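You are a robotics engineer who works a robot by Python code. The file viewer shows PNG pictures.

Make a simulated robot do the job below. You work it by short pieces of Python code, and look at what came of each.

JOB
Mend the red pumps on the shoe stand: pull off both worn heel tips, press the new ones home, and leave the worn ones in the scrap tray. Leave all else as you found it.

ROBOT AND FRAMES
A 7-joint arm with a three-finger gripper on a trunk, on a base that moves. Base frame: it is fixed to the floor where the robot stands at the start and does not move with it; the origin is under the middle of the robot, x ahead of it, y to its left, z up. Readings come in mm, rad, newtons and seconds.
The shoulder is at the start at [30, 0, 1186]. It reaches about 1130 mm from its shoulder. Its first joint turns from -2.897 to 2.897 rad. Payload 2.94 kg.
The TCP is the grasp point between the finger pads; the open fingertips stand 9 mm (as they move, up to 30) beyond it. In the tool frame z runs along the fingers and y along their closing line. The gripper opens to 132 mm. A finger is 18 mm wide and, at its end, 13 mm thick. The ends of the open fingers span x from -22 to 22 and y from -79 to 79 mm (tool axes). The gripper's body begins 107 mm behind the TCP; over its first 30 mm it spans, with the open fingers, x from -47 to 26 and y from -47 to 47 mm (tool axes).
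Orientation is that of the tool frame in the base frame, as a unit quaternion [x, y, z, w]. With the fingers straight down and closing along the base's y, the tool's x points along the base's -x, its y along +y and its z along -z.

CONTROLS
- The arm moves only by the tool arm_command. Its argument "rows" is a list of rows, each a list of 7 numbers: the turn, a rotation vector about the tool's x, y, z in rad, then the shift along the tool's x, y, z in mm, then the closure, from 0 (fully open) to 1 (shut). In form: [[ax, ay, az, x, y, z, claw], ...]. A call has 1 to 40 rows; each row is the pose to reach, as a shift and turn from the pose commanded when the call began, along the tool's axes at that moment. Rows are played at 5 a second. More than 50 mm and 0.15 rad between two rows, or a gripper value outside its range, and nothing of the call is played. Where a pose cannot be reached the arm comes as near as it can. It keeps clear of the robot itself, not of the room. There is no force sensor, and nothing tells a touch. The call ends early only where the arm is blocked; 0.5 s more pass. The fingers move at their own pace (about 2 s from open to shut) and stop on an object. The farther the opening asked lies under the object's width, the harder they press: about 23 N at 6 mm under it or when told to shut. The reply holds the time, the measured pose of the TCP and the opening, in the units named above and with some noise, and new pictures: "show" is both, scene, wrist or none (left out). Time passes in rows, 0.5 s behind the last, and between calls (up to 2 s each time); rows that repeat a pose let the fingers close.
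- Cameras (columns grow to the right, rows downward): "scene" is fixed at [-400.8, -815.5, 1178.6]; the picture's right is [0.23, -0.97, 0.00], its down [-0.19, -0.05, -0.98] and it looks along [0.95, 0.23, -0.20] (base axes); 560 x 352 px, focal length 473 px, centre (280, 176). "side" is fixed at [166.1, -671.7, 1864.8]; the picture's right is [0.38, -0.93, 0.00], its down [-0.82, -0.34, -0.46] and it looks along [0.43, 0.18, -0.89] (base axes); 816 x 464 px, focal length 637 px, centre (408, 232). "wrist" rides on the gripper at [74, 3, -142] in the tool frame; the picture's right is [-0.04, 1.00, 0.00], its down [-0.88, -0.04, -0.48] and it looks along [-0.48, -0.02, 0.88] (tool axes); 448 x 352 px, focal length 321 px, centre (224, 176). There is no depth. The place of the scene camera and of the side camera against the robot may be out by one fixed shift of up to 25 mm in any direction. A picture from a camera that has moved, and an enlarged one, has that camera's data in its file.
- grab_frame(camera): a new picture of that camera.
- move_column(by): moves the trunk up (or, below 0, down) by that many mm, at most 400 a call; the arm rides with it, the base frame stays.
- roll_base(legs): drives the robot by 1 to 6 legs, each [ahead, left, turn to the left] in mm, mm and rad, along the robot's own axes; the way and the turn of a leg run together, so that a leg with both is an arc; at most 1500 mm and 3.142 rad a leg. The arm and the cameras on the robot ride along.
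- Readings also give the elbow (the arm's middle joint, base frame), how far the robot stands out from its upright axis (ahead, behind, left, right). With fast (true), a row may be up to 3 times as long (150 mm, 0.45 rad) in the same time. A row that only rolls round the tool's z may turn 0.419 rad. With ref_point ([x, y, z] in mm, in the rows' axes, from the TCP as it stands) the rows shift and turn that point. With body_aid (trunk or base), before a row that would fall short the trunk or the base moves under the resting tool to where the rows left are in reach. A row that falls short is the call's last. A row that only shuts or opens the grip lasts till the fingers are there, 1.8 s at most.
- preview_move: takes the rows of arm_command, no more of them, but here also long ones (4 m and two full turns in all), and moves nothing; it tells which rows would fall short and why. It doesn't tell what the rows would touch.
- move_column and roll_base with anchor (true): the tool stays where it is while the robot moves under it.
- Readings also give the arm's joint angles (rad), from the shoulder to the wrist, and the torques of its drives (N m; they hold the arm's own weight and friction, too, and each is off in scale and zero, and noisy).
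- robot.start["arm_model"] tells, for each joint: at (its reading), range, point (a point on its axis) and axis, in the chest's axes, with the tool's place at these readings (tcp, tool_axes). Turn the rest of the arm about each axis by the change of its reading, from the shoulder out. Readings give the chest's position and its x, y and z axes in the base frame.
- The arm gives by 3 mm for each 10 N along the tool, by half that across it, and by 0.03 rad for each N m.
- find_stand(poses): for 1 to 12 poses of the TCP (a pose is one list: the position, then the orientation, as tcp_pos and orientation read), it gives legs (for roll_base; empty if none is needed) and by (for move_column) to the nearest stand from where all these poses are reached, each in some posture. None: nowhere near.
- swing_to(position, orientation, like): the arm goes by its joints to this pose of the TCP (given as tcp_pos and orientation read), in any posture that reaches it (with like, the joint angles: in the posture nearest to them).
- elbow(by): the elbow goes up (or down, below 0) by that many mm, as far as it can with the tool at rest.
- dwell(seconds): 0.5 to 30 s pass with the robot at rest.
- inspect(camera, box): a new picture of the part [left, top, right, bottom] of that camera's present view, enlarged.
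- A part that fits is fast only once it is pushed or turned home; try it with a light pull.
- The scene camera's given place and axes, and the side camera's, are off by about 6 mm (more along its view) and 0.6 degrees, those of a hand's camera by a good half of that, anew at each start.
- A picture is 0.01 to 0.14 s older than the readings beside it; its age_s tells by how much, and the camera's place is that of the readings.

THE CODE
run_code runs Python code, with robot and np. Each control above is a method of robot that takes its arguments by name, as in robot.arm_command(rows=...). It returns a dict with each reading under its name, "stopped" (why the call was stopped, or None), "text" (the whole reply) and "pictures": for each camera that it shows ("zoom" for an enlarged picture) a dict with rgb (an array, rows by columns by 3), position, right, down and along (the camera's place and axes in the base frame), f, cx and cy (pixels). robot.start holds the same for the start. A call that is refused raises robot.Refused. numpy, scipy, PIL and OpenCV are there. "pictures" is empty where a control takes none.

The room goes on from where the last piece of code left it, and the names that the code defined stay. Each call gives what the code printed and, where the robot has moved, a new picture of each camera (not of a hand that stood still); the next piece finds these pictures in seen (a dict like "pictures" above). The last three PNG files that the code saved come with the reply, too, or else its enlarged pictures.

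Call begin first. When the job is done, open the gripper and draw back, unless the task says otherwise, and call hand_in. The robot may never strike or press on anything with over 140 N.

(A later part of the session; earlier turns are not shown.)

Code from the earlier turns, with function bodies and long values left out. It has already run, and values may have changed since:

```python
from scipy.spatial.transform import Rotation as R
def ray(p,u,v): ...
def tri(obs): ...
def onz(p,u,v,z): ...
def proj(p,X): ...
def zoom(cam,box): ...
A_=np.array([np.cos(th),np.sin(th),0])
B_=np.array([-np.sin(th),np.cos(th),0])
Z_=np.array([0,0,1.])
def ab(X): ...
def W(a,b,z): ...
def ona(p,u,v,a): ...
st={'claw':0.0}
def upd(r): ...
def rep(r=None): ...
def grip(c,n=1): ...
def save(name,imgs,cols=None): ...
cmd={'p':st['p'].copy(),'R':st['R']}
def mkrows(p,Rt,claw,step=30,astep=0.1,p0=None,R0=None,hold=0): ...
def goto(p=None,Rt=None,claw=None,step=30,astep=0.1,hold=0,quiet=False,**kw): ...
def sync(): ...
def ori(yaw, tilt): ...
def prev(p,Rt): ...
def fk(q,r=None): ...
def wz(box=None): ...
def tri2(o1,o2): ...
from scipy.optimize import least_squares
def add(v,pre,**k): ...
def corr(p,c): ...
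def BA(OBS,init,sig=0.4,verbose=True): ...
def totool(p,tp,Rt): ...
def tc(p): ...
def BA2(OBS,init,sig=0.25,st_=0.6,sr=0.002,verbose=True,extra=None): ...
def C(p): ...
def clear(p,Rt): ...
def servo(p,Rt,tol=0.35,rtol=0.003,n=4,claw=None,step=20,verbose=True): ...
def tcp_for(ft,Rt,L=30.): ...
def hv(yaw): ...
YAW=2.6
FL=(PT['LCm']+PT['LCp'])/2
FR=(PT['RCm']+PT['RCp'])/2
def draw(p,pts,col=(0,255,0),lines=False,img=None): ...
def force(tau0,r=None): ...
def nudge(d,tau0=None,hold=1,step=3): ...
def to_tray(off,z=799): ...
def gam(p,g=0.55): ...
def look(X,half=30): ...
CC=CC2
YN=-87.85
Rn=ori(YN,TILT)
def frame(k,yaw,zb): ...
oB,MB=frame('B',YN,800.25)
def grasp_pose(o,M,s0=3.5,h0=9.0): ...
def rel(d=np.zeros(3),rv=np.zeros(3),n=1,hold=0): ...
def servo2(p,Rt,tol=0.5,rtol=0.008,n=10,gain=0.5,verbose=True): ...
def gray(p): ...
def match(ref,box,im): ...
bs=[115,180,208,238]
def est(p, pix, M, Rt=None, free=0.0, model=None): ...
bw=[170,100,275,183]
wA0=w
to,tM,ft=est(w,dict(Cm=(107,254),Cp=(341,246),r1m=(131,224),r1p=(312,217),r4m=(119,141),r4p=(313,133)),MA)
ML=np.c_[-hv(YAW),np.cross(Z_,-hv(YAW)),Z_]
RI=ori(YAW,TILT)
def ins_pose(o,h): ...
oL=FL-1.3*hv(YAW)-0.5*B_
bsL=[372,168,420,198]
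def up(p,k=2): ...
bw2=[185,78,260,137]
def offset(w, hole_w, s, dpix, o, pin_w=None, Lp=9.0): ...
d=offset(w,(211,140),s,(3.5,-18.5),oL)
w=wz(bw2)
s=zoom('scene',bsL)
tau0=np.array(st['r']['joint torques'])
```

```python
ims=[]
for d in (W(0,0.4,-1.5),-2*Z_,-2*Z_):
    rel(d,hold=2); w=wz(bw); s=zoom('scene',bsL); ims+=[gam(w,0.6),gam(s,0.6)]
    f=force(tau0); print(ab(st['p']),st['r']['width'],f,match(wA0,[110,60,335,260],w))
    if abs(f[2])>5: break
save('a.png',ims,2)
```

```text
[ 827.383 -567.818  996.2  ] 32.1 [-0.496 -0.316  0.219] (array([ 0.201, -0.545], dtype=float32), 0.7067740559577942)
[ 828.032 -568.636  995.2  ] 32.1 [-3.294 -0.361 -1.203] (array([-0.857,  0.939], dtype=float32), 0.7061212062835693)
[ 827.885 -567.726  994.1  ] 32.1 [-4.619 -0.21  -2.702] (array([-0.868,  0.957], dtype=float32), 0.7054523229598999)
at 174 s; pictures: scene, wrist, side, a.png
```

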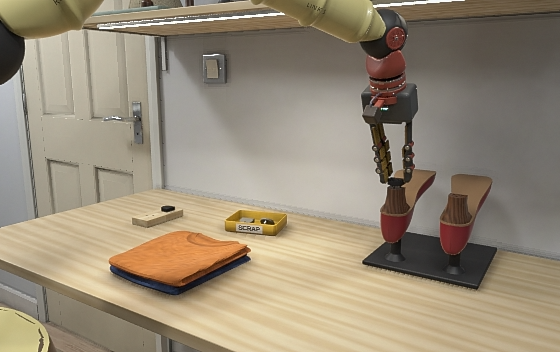

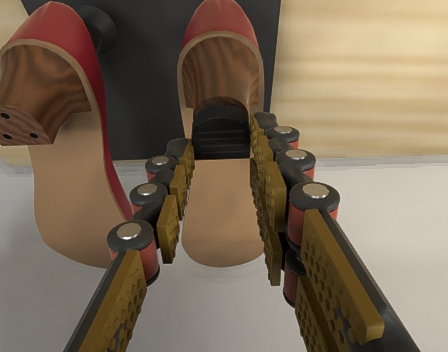

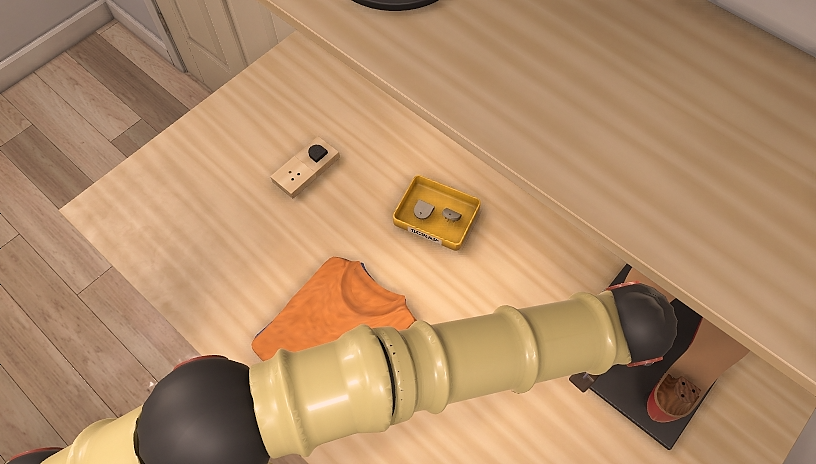

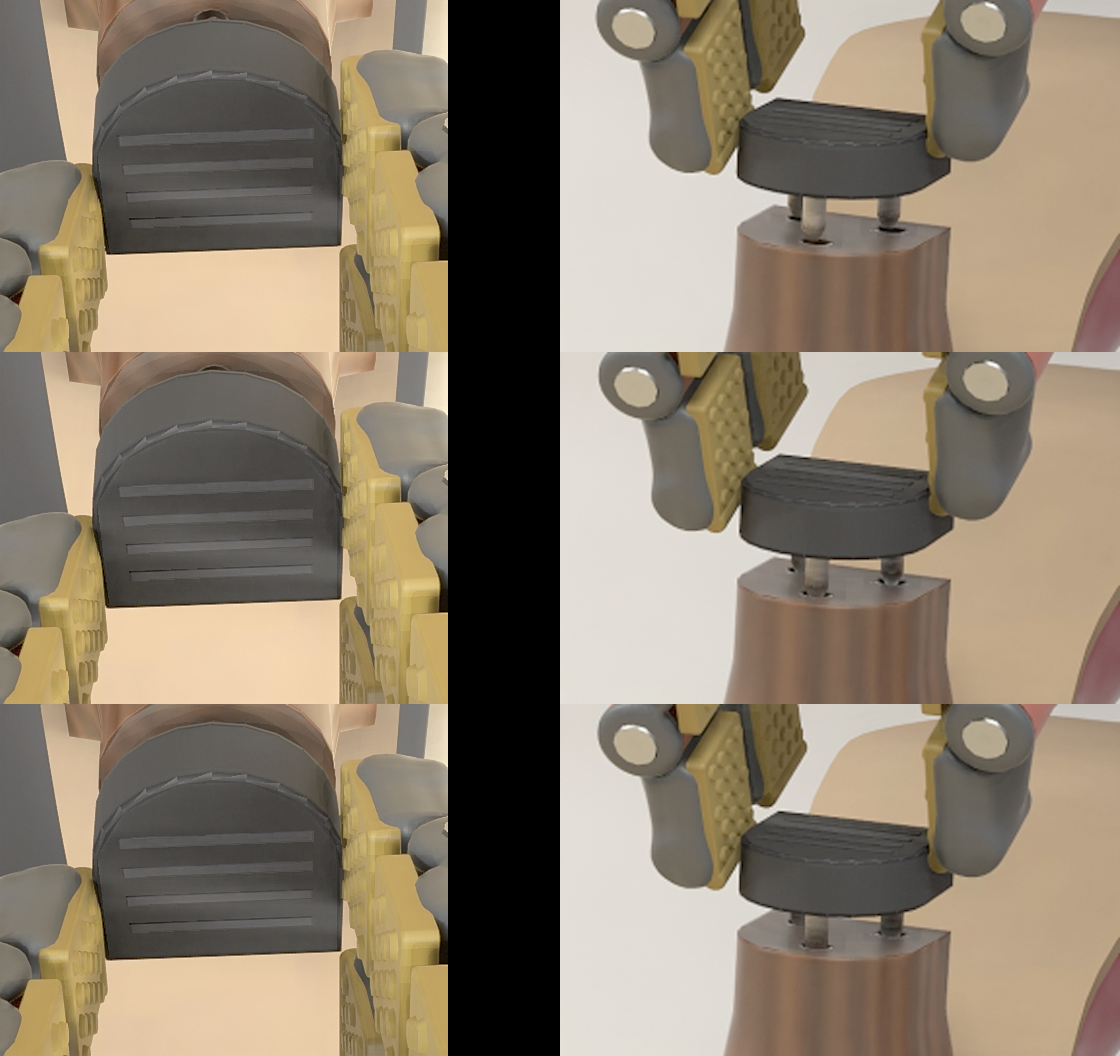

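```python
ims=[]; wA1=w
for k in range(4):
    rel(-2*Z_+(0.5*A_ if k==0 else 0),hold=2); w=wz(bw); s=zoom('scene',bsL); ims+=[gam(s,0.6)]
    f=force(tau0); m=match(wA1,[110,60,335,260],w); print(ab(st['p']),st['r']['width'],f,m)
    if abs(f[2])>14 or np.abs(m[0]).max()>4: break
save('a.png',ims,2); save('b.png',[gam(w,0.6)])
```

```text
[ 828.85  -567.987  993.   ] 32.1 [-0.536 -1.325 -4.775] (array([-0.034,  0.03 ], dtype=float32), 0.9979367256164551)
[ 829.055 -567.69   991.5  ] 32.1 [ 0.084 -1.586 -6.461] (array([-0.023,  0.033], dtype=float32), 0.9974530339241028)
[ 828.291 -569.286  991.1  ] 32.1 [-1.086 -0.967 -7.925] (array([-0.073,  0.032], dtype=float32), 0.9969393610954285)
[ 828.163 -568.153  991.3  ] 32.1 [-0.92  -0.694 -9.977] (array([-0.182,  0.028], dtype=float32), 0.9958891868591309)
at 177 s; pictures: scene, wrist, side, a.png, b.png
```

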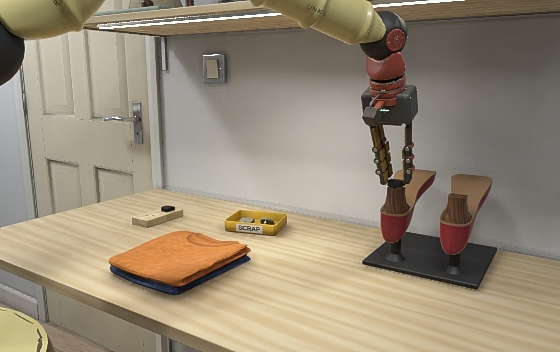

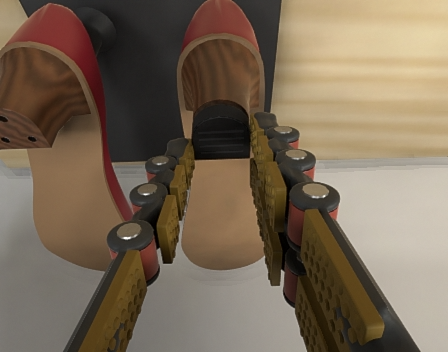

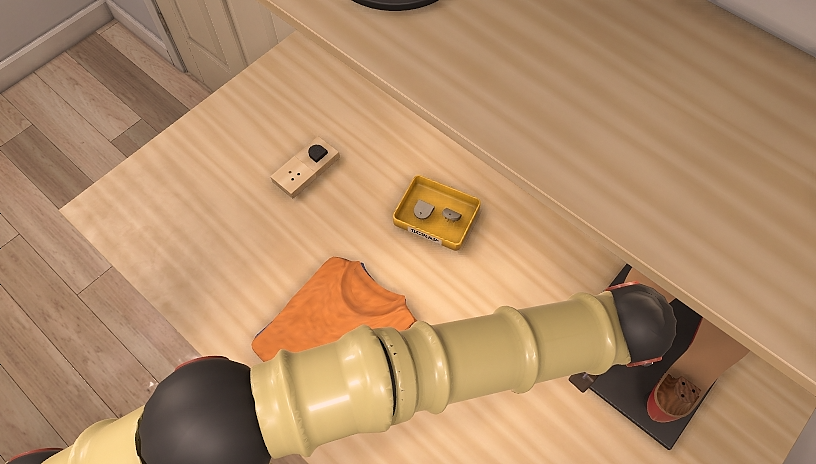

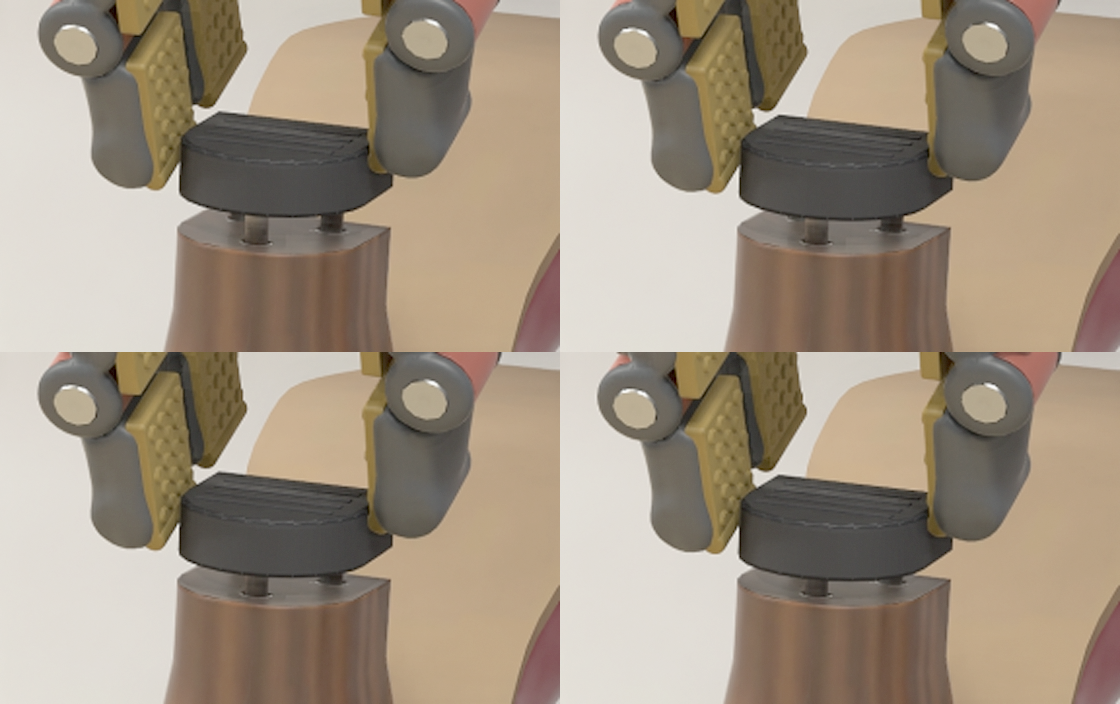

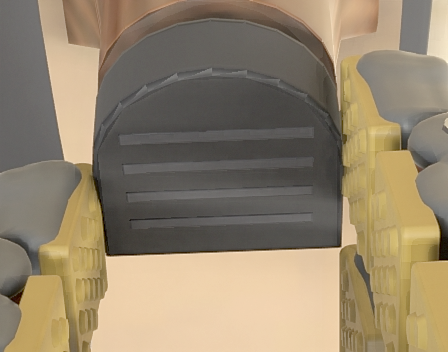

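```python
ims=[]
for k in range(4):
    rel(-3*Z_,hold=2); w=wz(bw); s=zoom('scene',bsL); ims+=[gam(s,0.6)]
    f=force(tau0); m=match(wA1,[110,60,335,260],w); print(ab(st['p']),st['r']['width'],f,m)
    if abs(f[2])>24 or np.abs(m[0]).max()>4: break
save('a.png',ims,2); save('b.png',[gam(w,0.6)])
```

```text
[ 828.293 -567.671  990.   ] 32.1 [ -1.142  -0.362 -12.074] (array([-0.265,  0.029], dtype=float32), 0.993976891040802)
[ 828.44  -568.581  986.3  ] 32.1 [ -4.408  -0.493 -10.434] (array([-0.426, -0.014], dtype=float32), 0.9793207049369812)
[ 828.496 -568.451  985.8  ] 32.1 [ -6.381   0.495 -14.664] (array([-2.809, -0.763], dtype=float32), 0.9459233283996582)
[ 829.35  -568.434  985.6  ] 32.1 [ -6.865   1.459 -17.121] (array([-5.106, -1.136], dtype=float32), 0.9317911267280579)
at 179 s; pictures: scene, wrist, side, a.png, b.png
```

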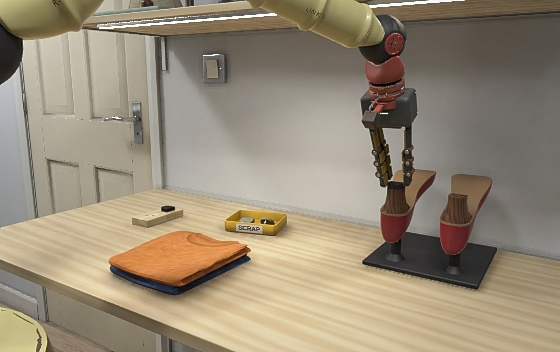

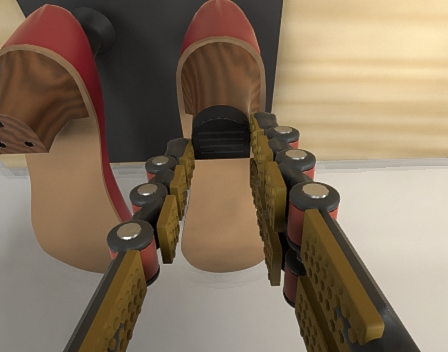

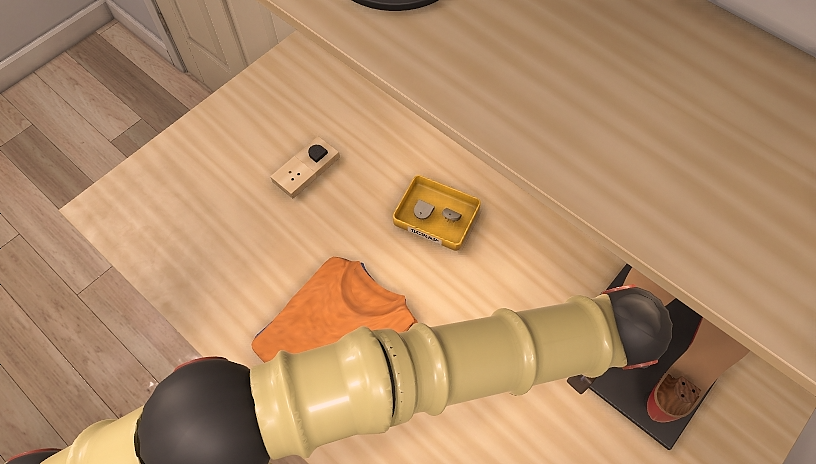

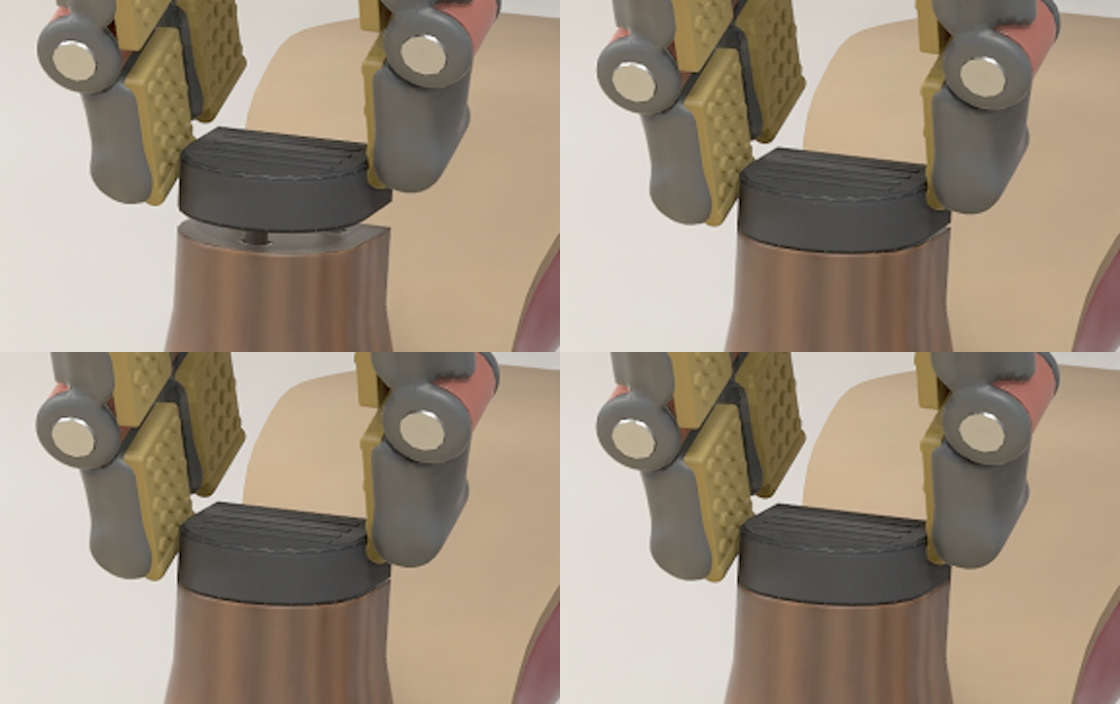

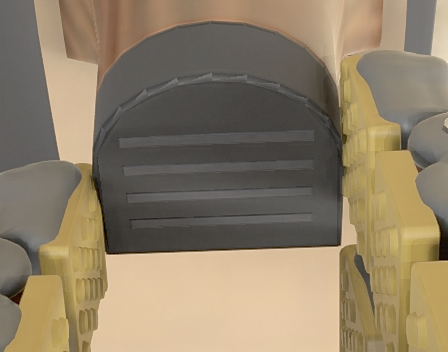

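```python
ims=[]
rel(-5*Z_+1.0*A_,n=2,hold=4); s=zoom('scene',bsL); ims.append(gam(s,0.6)); print(ab(st['p']),force(tau0)); sref=s
for d in (8,6,3,2,2,1.5):
    rel(d*Z_,n=2,hold=1); f=force(tau0); s=zoom('scene',bsL); print(d,ab(st['p']),f,match(sref,[190,160,340,260],s))
    if f[2]>2.5: break
ims.append(gam(s,0.6))
save('a.png',ims,2)
```

```text
[ 829.387 -568.527  985.5  ] [ -3.66    1.133 -23.084]
8 [ 829.517 -568.583  985.5  ] [ -2.152   0.074 -13.677] (array([ 0.164, -0.045], dtype=float32), 0.9923132658004761)
6 [ 829.74  -568.602  985.6  ] [ 1.148 -0.033 -8.042] (array([ 0.298, -0.094], dtype=float32), 0.988648533821106)
3 [ 829.74  -568.602  985.6  ] [-0.046  1.52  -2.929] (array([ 0.392, -0.163], dtype=float32), 0.984015703201294)
2 [ 829.703 -568.509  985.6  ] [-1.928  1.414 -0.884] (array([ 0.443, -0.193], dtype=float32), 0.9822031855583191)
2 [ 829.926 -568.528  985.6  ] [3.646 0.182 0.375] (array([ 0.555, -0.248], dtype=float32), 0.960354745388031)
1.5 [ 829.963 -568.621  985.7  ] [ 4.649 -1.755  3.9  ] (array([ 0.838, -0.314], dtype=float32), 0.9482854604721069)
at 185 s; pictures: scene, wrist, side, a.png
```

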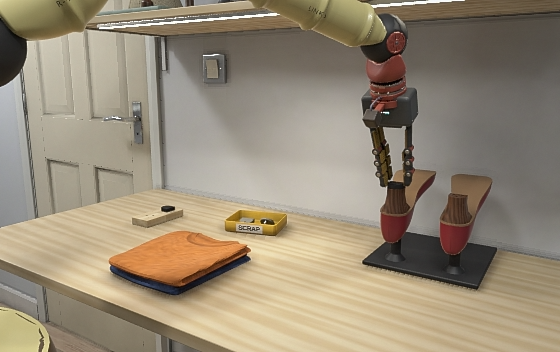

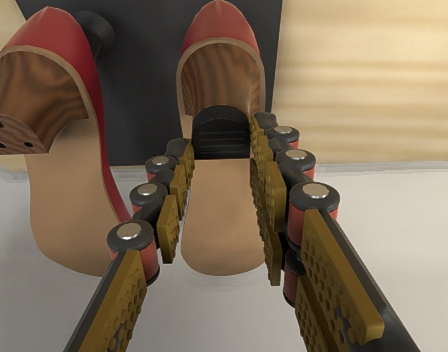

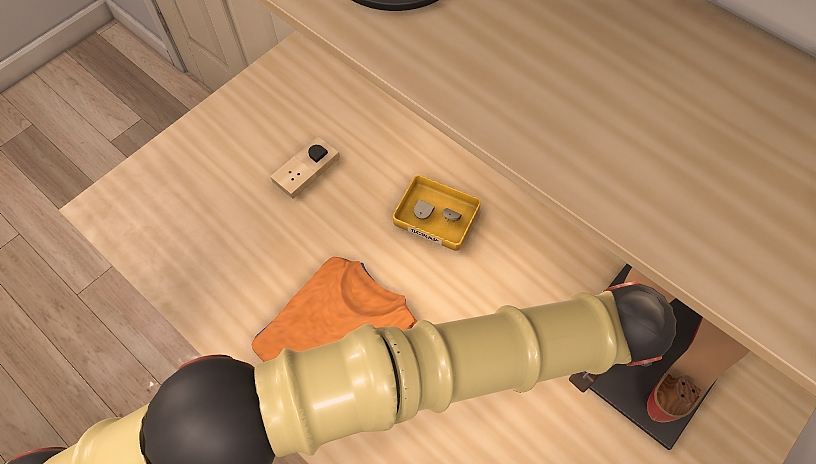

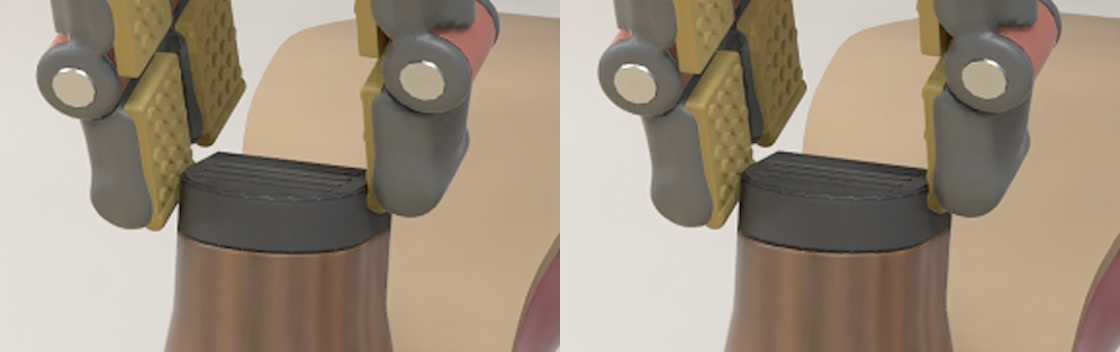

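```python
rel(-18*Z_-0.7*A_,n=5,hold=2); print(force(tau0))
rel(14.5*Z_,n=4,hold=1); print(force(tau0))
r=grip(0.62,2); print(r['width'],ab(st['p']))
rel(8*Z_-10*hv(YAW),n=2); rel(12*Z_-60*hv(YAW),n=4,hold=1); sync()
s=zoom('scene',bsL); w=look(FL-15*A_+5*Z_,half=30)
goto(W(740,-400,1010),RI,quiet=True,step=30)
goto(W(740,-20,950),ori(-30,23),quiet=True,step=30)
gB=grasp_pose(oB,MB)
print(prev(gB+14*Z_,Rn))
goto(gB+50*Z_,Rn,claw=0.68,quiet=True,astep=0.08)
goto(gB+13*Z_,Rn,step=10,hold=2)
a=wz([170,75,275,158]); b=zoom('scene',bs)
save('a.png',[gam(w,0.6),gam(s,0.6),gam(a),b],2)
```

```text
[ -2.323   0.477 -16.496]
[ 1.904 -3.041 -0.201]
49.8 [ 828.477 -568.674  984.7  ]
every row is in reach
t 202.3 ab [803.152  84.017 848.4  ] z [ 0.014 -0.392 -0.92 ] y [ 0.999  0.037 -0.001] w 42.1 stopped None
   q [-0.545, 0.918, 0.279, 0.681, -0.353, 1.466, 2.15] tau [0.53, -33.1, -23.19, -16.29, -0.67, 0.2, 0.09] elbow [ 443.291  -21.842 1189.   ]
   err [-2.785 -0.887 -1.465] rot [-0.002  0.001 -0.   ]
at 202 s; pictures: scene, wrist, side, a.png
```

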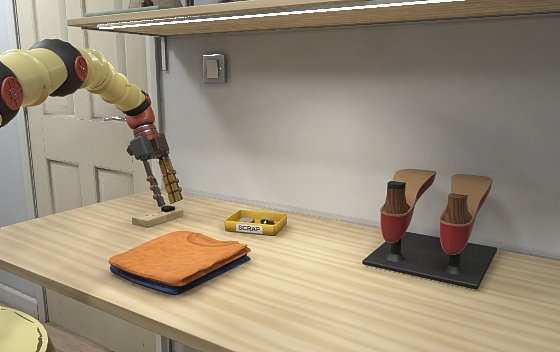

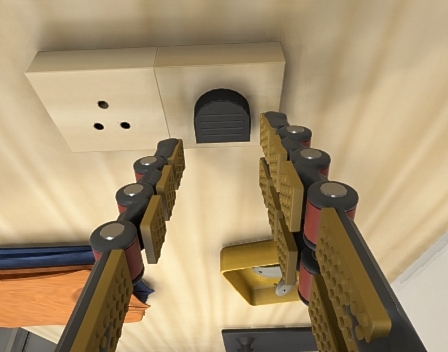

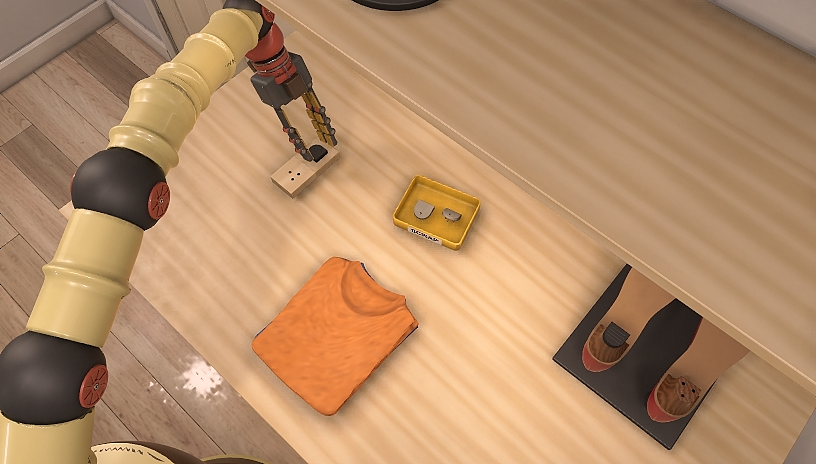

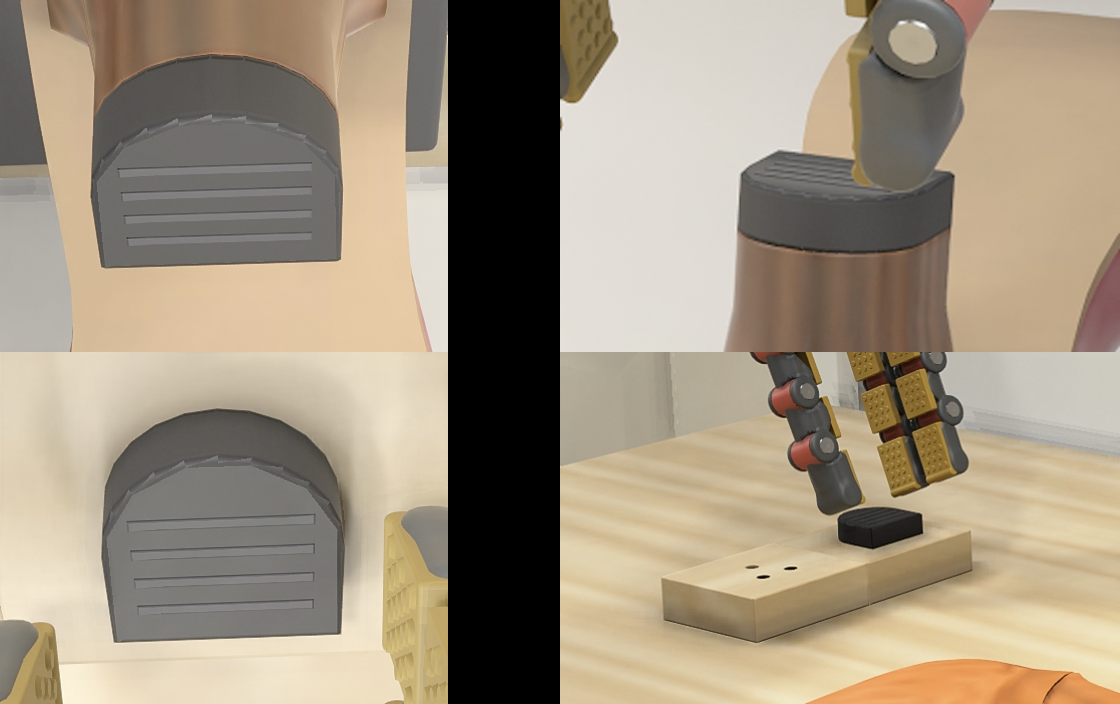

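```python
_,_,ft=est(a,dict(Cm=(114,290),Cp=(340,282),r1m=(138,258),r1p=(313,252),r4m=(127,174),r4p=(314,167)),MB)
Rn2=ori(YN,24); rv=(Rn2*Rn.inv()).as_rotvec()
d=MB@(np.array([3.8,0,11.0])-ft)-(Rn2.apply([0,0,30])-Rn.apply([0,0,30]))
rel(d,rv,n=4,hold=2); rep()
w=wz(bw); s0=zoom('scene',bs); tau0=np.array(st['r']['joint torques'])
save('a.png',[gam(w),s0],2)
```

```text
tip origin in tool [ 5.152  0.659 49.47 ] rot(deg, tip axes) [-0.101 -0.013 -0.084] fingertip centre in tip frame [ 2.909  0.602 19.93 ] rms px 0.26114514797675237
t 203.7 ab [805.123  85.555 839.2  ] z [ 0.016 -0.412 -0.911] y [0.999 0.036 0.001] w 42.1 stopped None
   q [-0.55, 0.944, 0.274, 0.667, -0.37, 1.475, 2.161] tau [0.49, -33.36, -23.04, -16.28, -0.6, 0.3, -0.04] elbow [ 450.298  -18.085 1180.5  ]
at 204 s; pictures: scene, wrist, side, a.png
```

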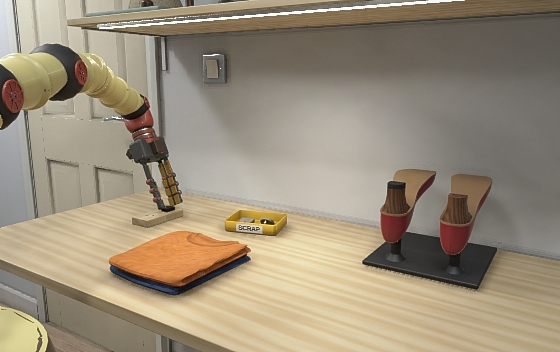

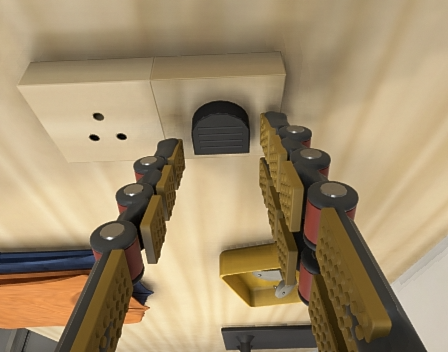

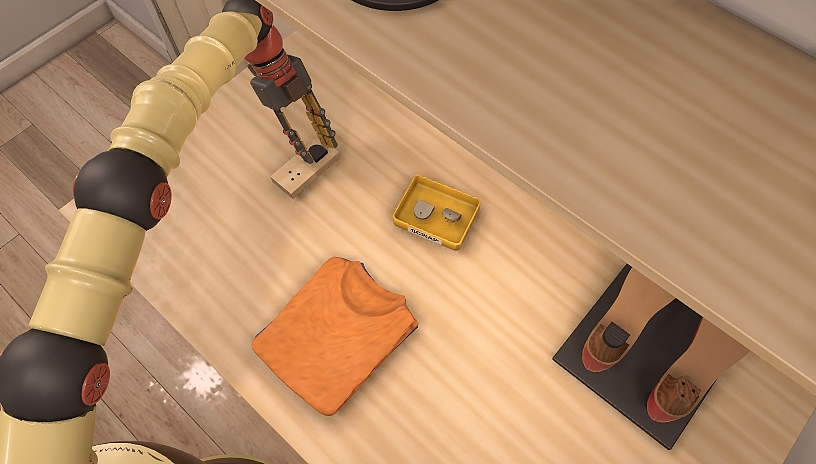

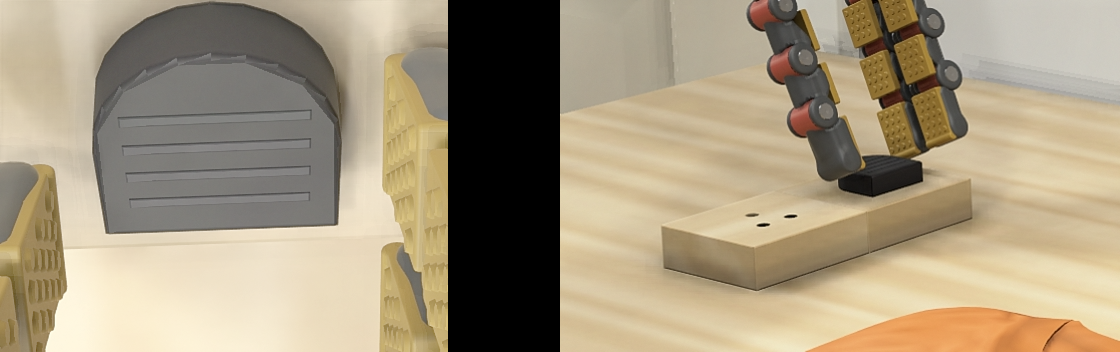

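```python
_,_,ft=est(w,dict(Cm=(106,233),Cp=(338,225),r1m=(130,203),r1p=(310,197),r4m=(119,122),r4p=(311,115)),MB)
d=MB@(np.array([3.8,0,9.3])-ft)
rel(d,hold=2)
for k in range(3):
    s=zoom('scene',bs); ms,mx=match(s0,[225,100,295,172],s); f=force(tau0); print(k,ms/2.1,mx,f)
    if f[2]<-1.8 or k==2: break
    rel(-0.8*Z_,hold=2)
w=wz(bw)
save('a.png',[gam(w),s],2)
```

```text
tip origin in tool [ 1.34  -0.213 41.897] rot(deg, tip axes) [-0.183 -0.035 -0.201] fingertip centre in tip frame [ 3.691 -0.228 11.389] rms px 0.2740915493334768
0 [-0.067  1.73 ] 0.9898320436477661 [ 0.571  0.078 -0.116]
1 [0.852 2.991] 0.9923818707466125 [0.23  0.046 0.351]
2 [0.838 2.907] 0.9922678470611572 [ 0.617  0.163 -0.096]
at 206 s; pictures: scene, wrist, side, a.png
```

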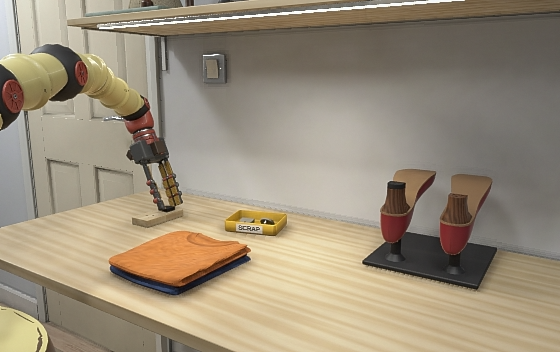

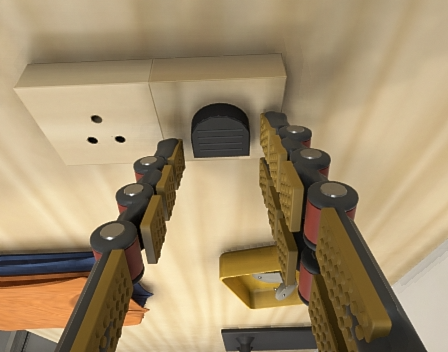

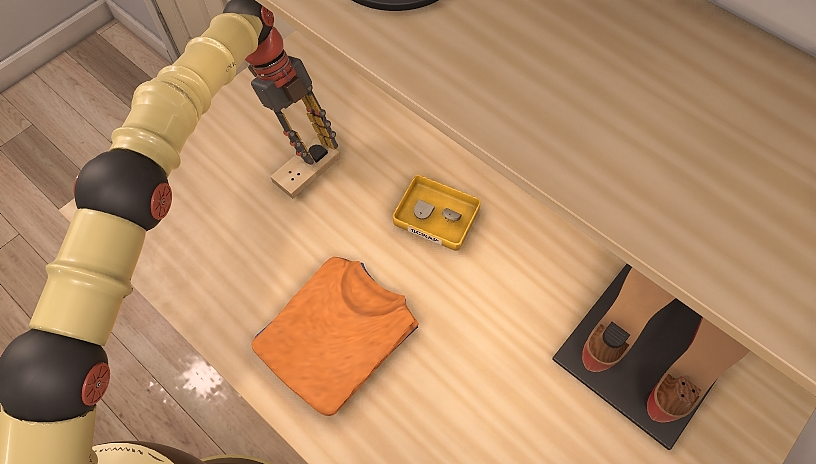

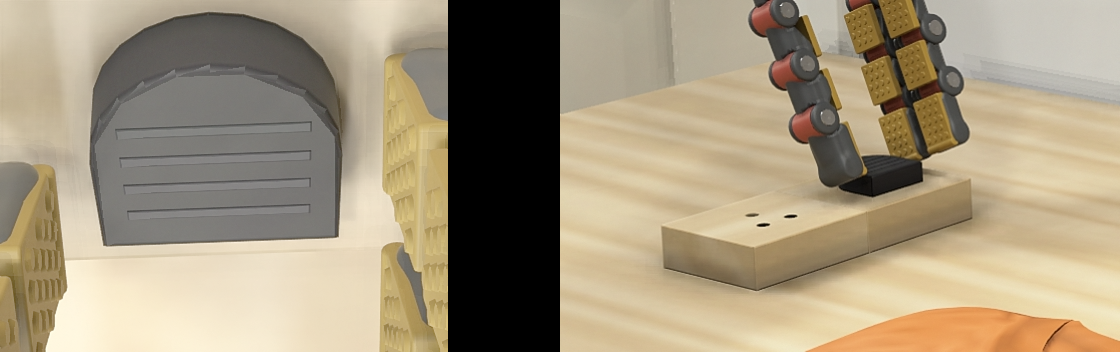

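```python
_,_,ft=est(w,dict(Cm=(104,245),Cp=(338,237),r1m=(128,216),r1p=(310,209),r4m=(116,134),r4p=(311,127)),MB)
rel(-0.6*Z_-0.3*A_,hold=2); s=zoom('scene',bs); print(match(s0,[225,100,295,172],s)[0]/2.1,force(tau0))
r=grip(0.83,4); rep(); print(force(tau0))
w=wz(bw); s=zoom('scene',bs); wB0=w
save('a.png',[gam(w),s],2)
```

```text
tip origin in tool [ 0.746 -0.384 39.288] rot(deg, tip axes) [-0.167 -0.068 -0.082] fingertip centre in tip frame [ 3.145 -0.386  8.771] rms px 0.23862205372387807
[0.705 3.222] [-0.019  0.229 -1.539]
t 208.2 ab [804.364  86.652 837.5  ] z [ 0.015 -0.413 -0.91 ] y [0.999 0.036 0.   ] w 31.8 stopped None
   q [-0.55, 0.944, 0.278, 0.668, -0.37, 1.47, 2.162] tau [0.95, -32.89, -23.13, -16.41, -0.71, 0.24, 0.05] elbow [ 449.201  -19.383 1178.2  ]
[ 0.94  -0.236 -0.559]
at 208 s; pictures: scene, wrist, side, a.png
```

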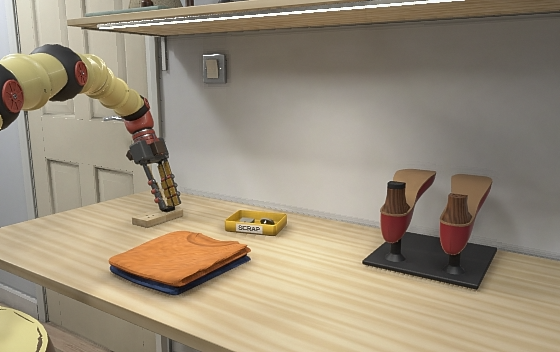

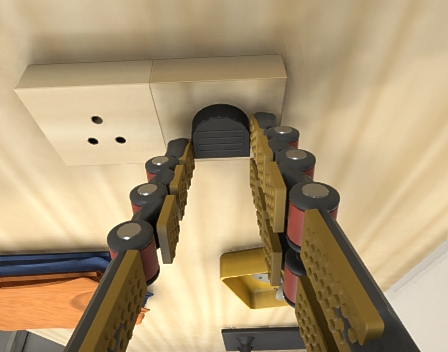

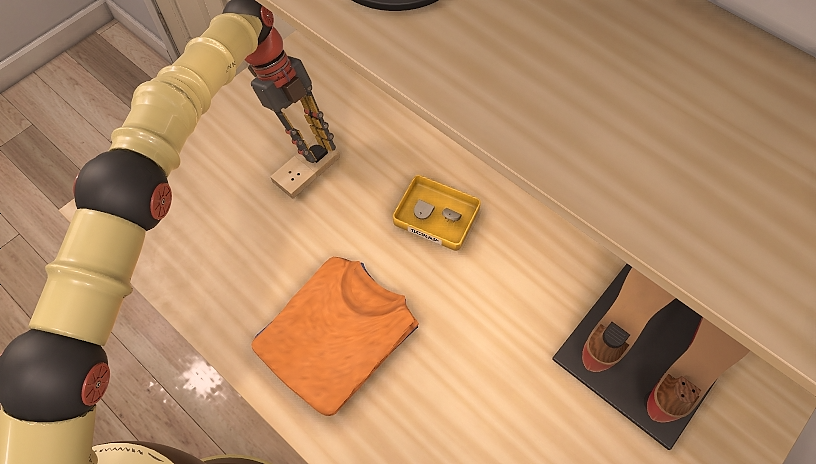

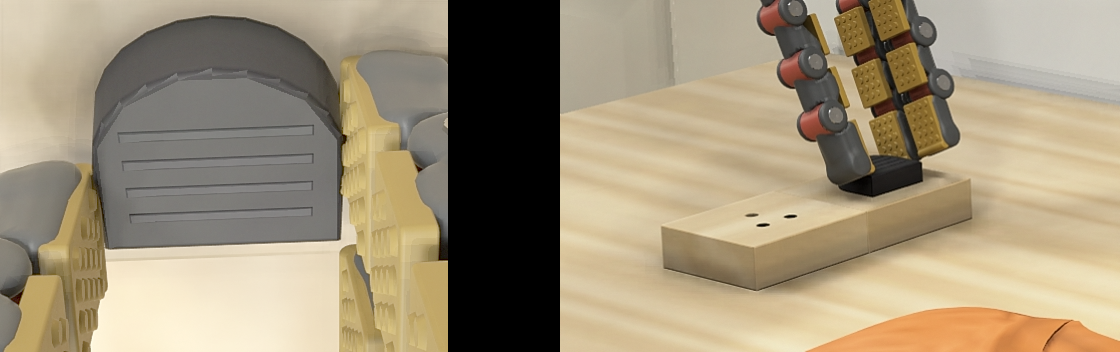

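```python
to,tM,ft=est(w,dict(Cm=(107,248),Cp=(341,240),r1m=(131,219),r1p=(312,212),r4m=(119,137),r4p=(313,130)),MB)
ok=True
for d in (3,4,7):
    rel(d*Z_,n=2,hold=1); w=wz(bw); m=match(wB0,[110,60,335,260],w)
    print(st['r']['width'],force(tau0),m); ok&=np.abs(m[0]).max()<2
s=zoom('scene',bs); w1=w
if ok:
    RI=ori(YAW,24); oR=FR-2.8*hv(YAW)-1.5*B_
    print([clear(ins_pose(oR,h),RI) for h in (0,10,13,16)])
    sync(); goto(cmd['p']+50*Z_,quiet=True,step=15)
    goto(W(730,-20,960),ori(-30,24),quiet=True,step=25,astep=0.08)
    goto(W(740,-400,1020),RI,quiet=True,step=25)
    goto(W(750,-680,1020),RI,quiet=True,step=25)
    goto(ins_pose(oR,18)-50*hv(YAW),RI,step=15,hold=2)
    w=wz(bw); print(match(wB0,[110,60,335,260],w))
save('a.png',[gam(w1),s,gam(w)],2)
```

```text
tip origin in tool [ 0.277 -0.018 39.402] rot(deg, tip axes) [-0.187  0.098 -0.034] fingertip centre in tip frame [ 3.623 -0.05   8.68 ] rms px 0.3565092385637033
31.8 [ 1.615  0.585 -0.826] (array([0.117, 0.083], dtype=float32), 0.9917752146720886)
31.8 [ 0.993  0.468 -0.735] (array([-0.013, -0.003], dtype=float32), 0.9892785549163818)
31.8 [ 0.969  0.747 -0.658] (array([-0.011, -0.013], dtype=float32), 0.9899939894676208)
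[np.float64(23.2), np.float64(14.3), np.float64(11.8), np.float64(8.8)]
t 223.4 ab [ 786.646 -691.01   998.   ] z [ 0.409  0.026 -0.912] y [-0.047  0.999  0.007] w 31.8 stopped None
   q [0.682, 0.588, 0.293, 0.927, 0.33, 1.035, -0.857] tau [0.19, -28.66, -23.08, -18.65, 0.57, -0.89, 0.06] elbow [ 353.074 -434.763 1306.   ]
   err [ 1.902 -0.642 -5.508] rot [ 0.007 -0.003  0.002]
(array([-0.364, -0.283], dtype=float32), 0.7520433664321899)
at 223 s; pictures: scene, wrist, side, a.png
```

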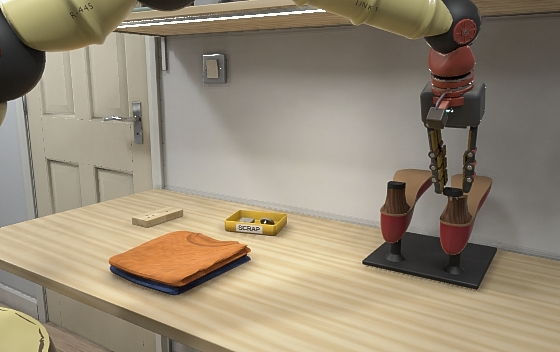

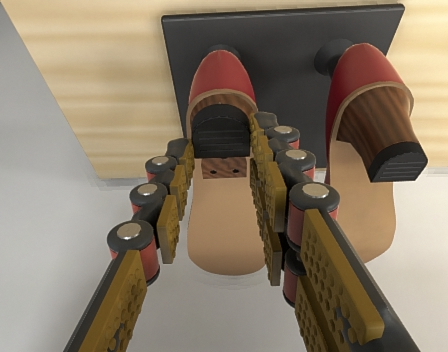

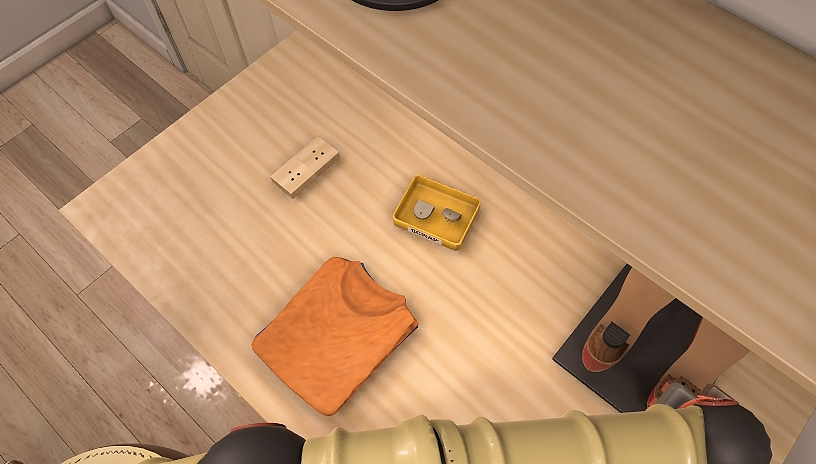

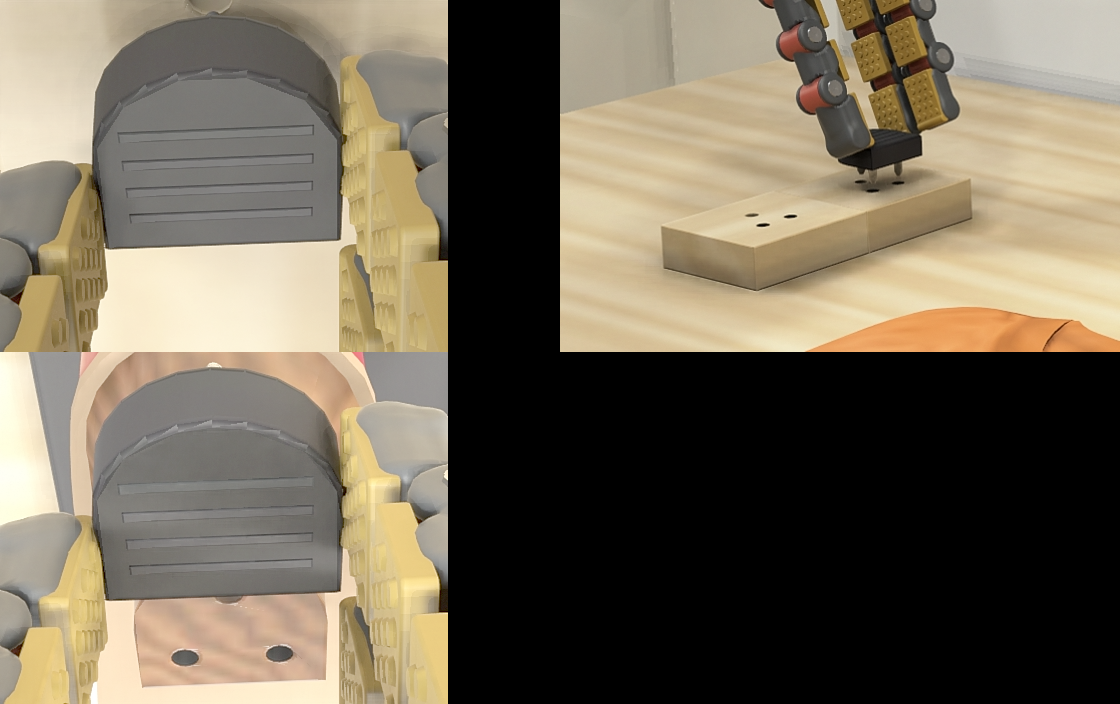

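```python
HM=dict(cm=np.array([0,15.64,0]),cp=np.array([0,-15.64,0]),fm=np.array([7.75,7.87,0]),fp=np.array([7.75,-7.87,0]))
ho,hM,_=est(w,dict(cm=(142,334),cp=(326,328),fm=(185,305),fp=(279,301)),ML,model=HM)
dd=st['R'].apply(to-ho); print('tip minus heel',ab(dd))
print('rel rot deg',np.degrees(R.from_matrix(hM.T@tM).as_rotvec()))
bsR=[432,174,480,204]
s=zoom('scene',bsR); save('a.png',[gam(s,0.6)])
```

```text
tip origin in tool [-37.726   0.092  68.812] rot(deg, tip axes) [-0.157  0.004 -0.074] fingertip centre in tip frame [50.307  0.345 19.967] rms px 0.4323005704309176
tip minus heel [-46.652  -2.402  11.271]
rel rot deg [-0.44  -0.18   0.259]
at 223 s; pictures: a.png
```

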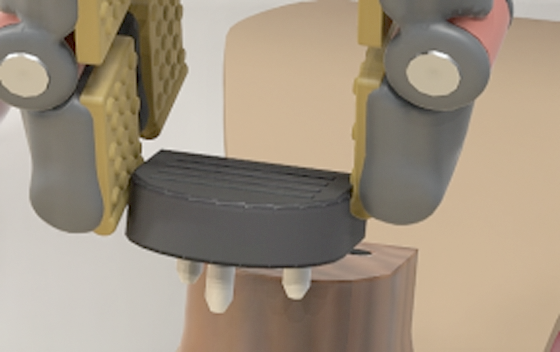

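```python
rel(3.5*Z_-0.2*B_,-0.006*A_-0.002*Z_,hold=1)
rel(W(23,1.2,0),n=3,hold=1); print(ab(st['p']),clear(st['p'],st['R']))
s1=zoom('scene',bsR)
if st['p'][2]>998.5:
    rel(W(22.5,1.2,0),n=3,hold=2); print(ab(st['p']),clear(st['p'],st['R']))
w=wz(bw2); s=zoom('scene',bsR); rep()
save('a.png',[gam(w,0.6),gam(s,0.6),gam(s1,0.6)],2)
```

```text
[ 810.209 -692.073 1002.4  ] 15.8
[ 832.536 -688.677 1003.8  ] 6.1
t 226.3 ab [ 832.536 -688.677 1003.8  ] z [ 0.401  0.014 -0.916] y [-0.045  0.999 -0.004] w 31.8 stopped None
   q [0.639, 0.728, 0.215, 0.777, 0.29, 1.103, -0.778] tau [0.99, -30.72, -23.73, -18.76, 0.71, -0.93, 0.01] elbow [ 386.89  -444.553 1275.1  ]
at 226 s; pictures: scene, wrist, side, a.png
```

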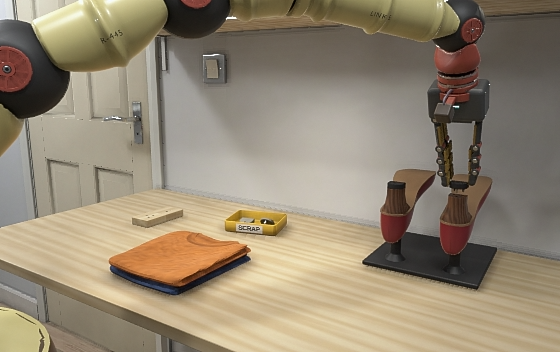

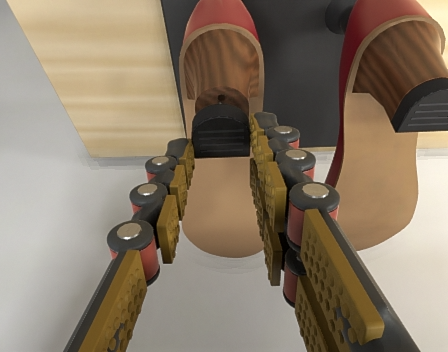

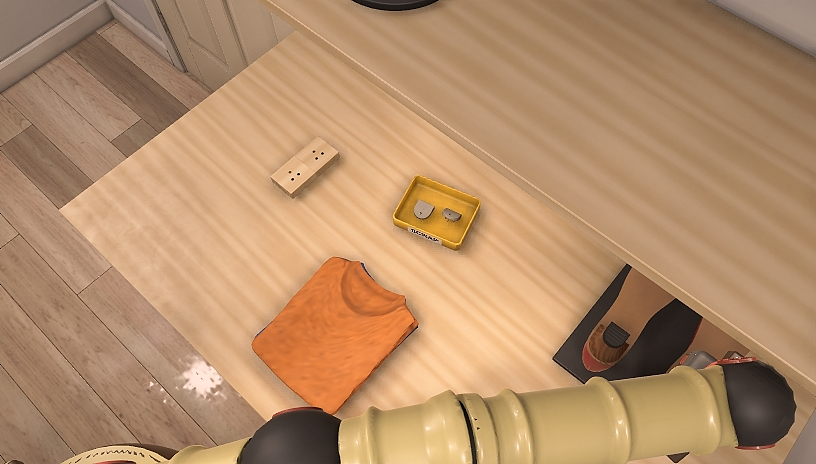

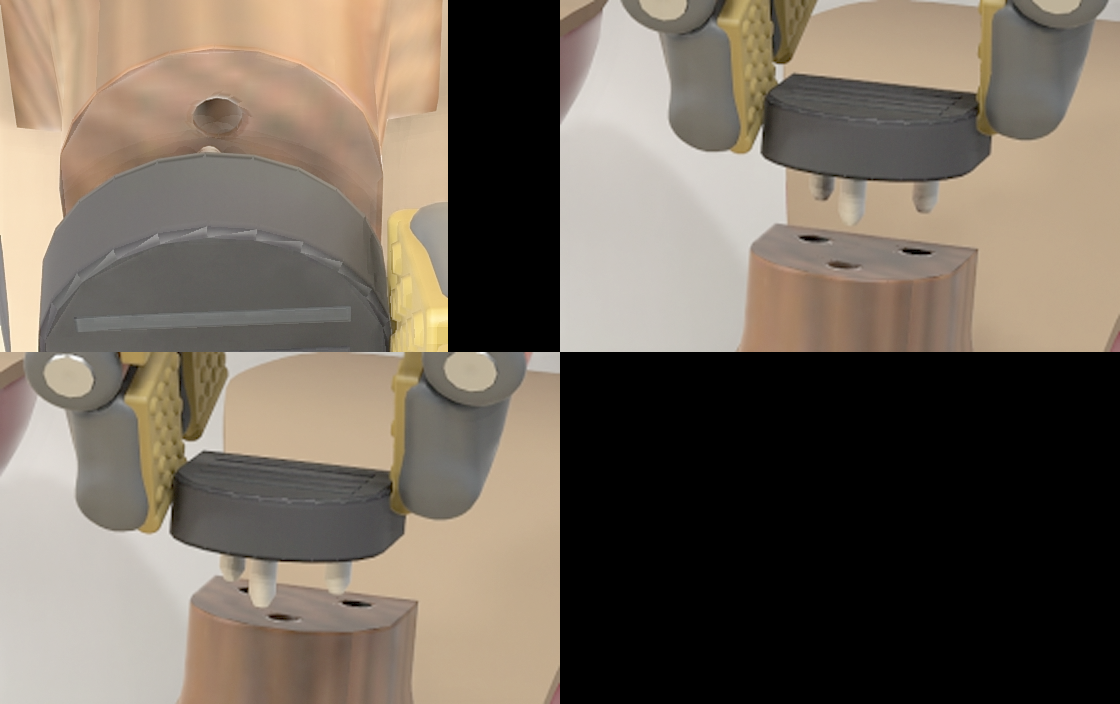

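```python
d=offset(w,(217,115),s,(8.5,-40),oR)
rel(-d*np.array([1,1,0])-(d[2]-2.5)*Z_,n=2,hold=2)
w=wz(bw2); s=zoom('scene',bsR); rep(); tau0=np.array(st['r']['joint torques'])
save('a.png',[gam(w,0.6),gam(s,0.6)],2)
```

```text
pin-hole (a,b,z) [-0.669 -0.88   6.898] res [ 0.15  -0.055 -0.132  0.021] pin in wrist pic [209.745 157.083]
t 227.5 ab [ 834.69  -688.681  997.6  ] z [ 0.403  0.017 -0.915] y [-0.046  0.999 -0.002] w 31.8 stopped None
   q [0.637, 0.73, 0.218, 0.78, 0.291, 1.096, -0.78] tau [0.75, -31.01, -23.83, -19.14, 0.63, -0.9, 0.05] elbow [ 388.156 -442.865 1270.6  ]
at 228 s; pictures: scene, wrist, side, a.png
```

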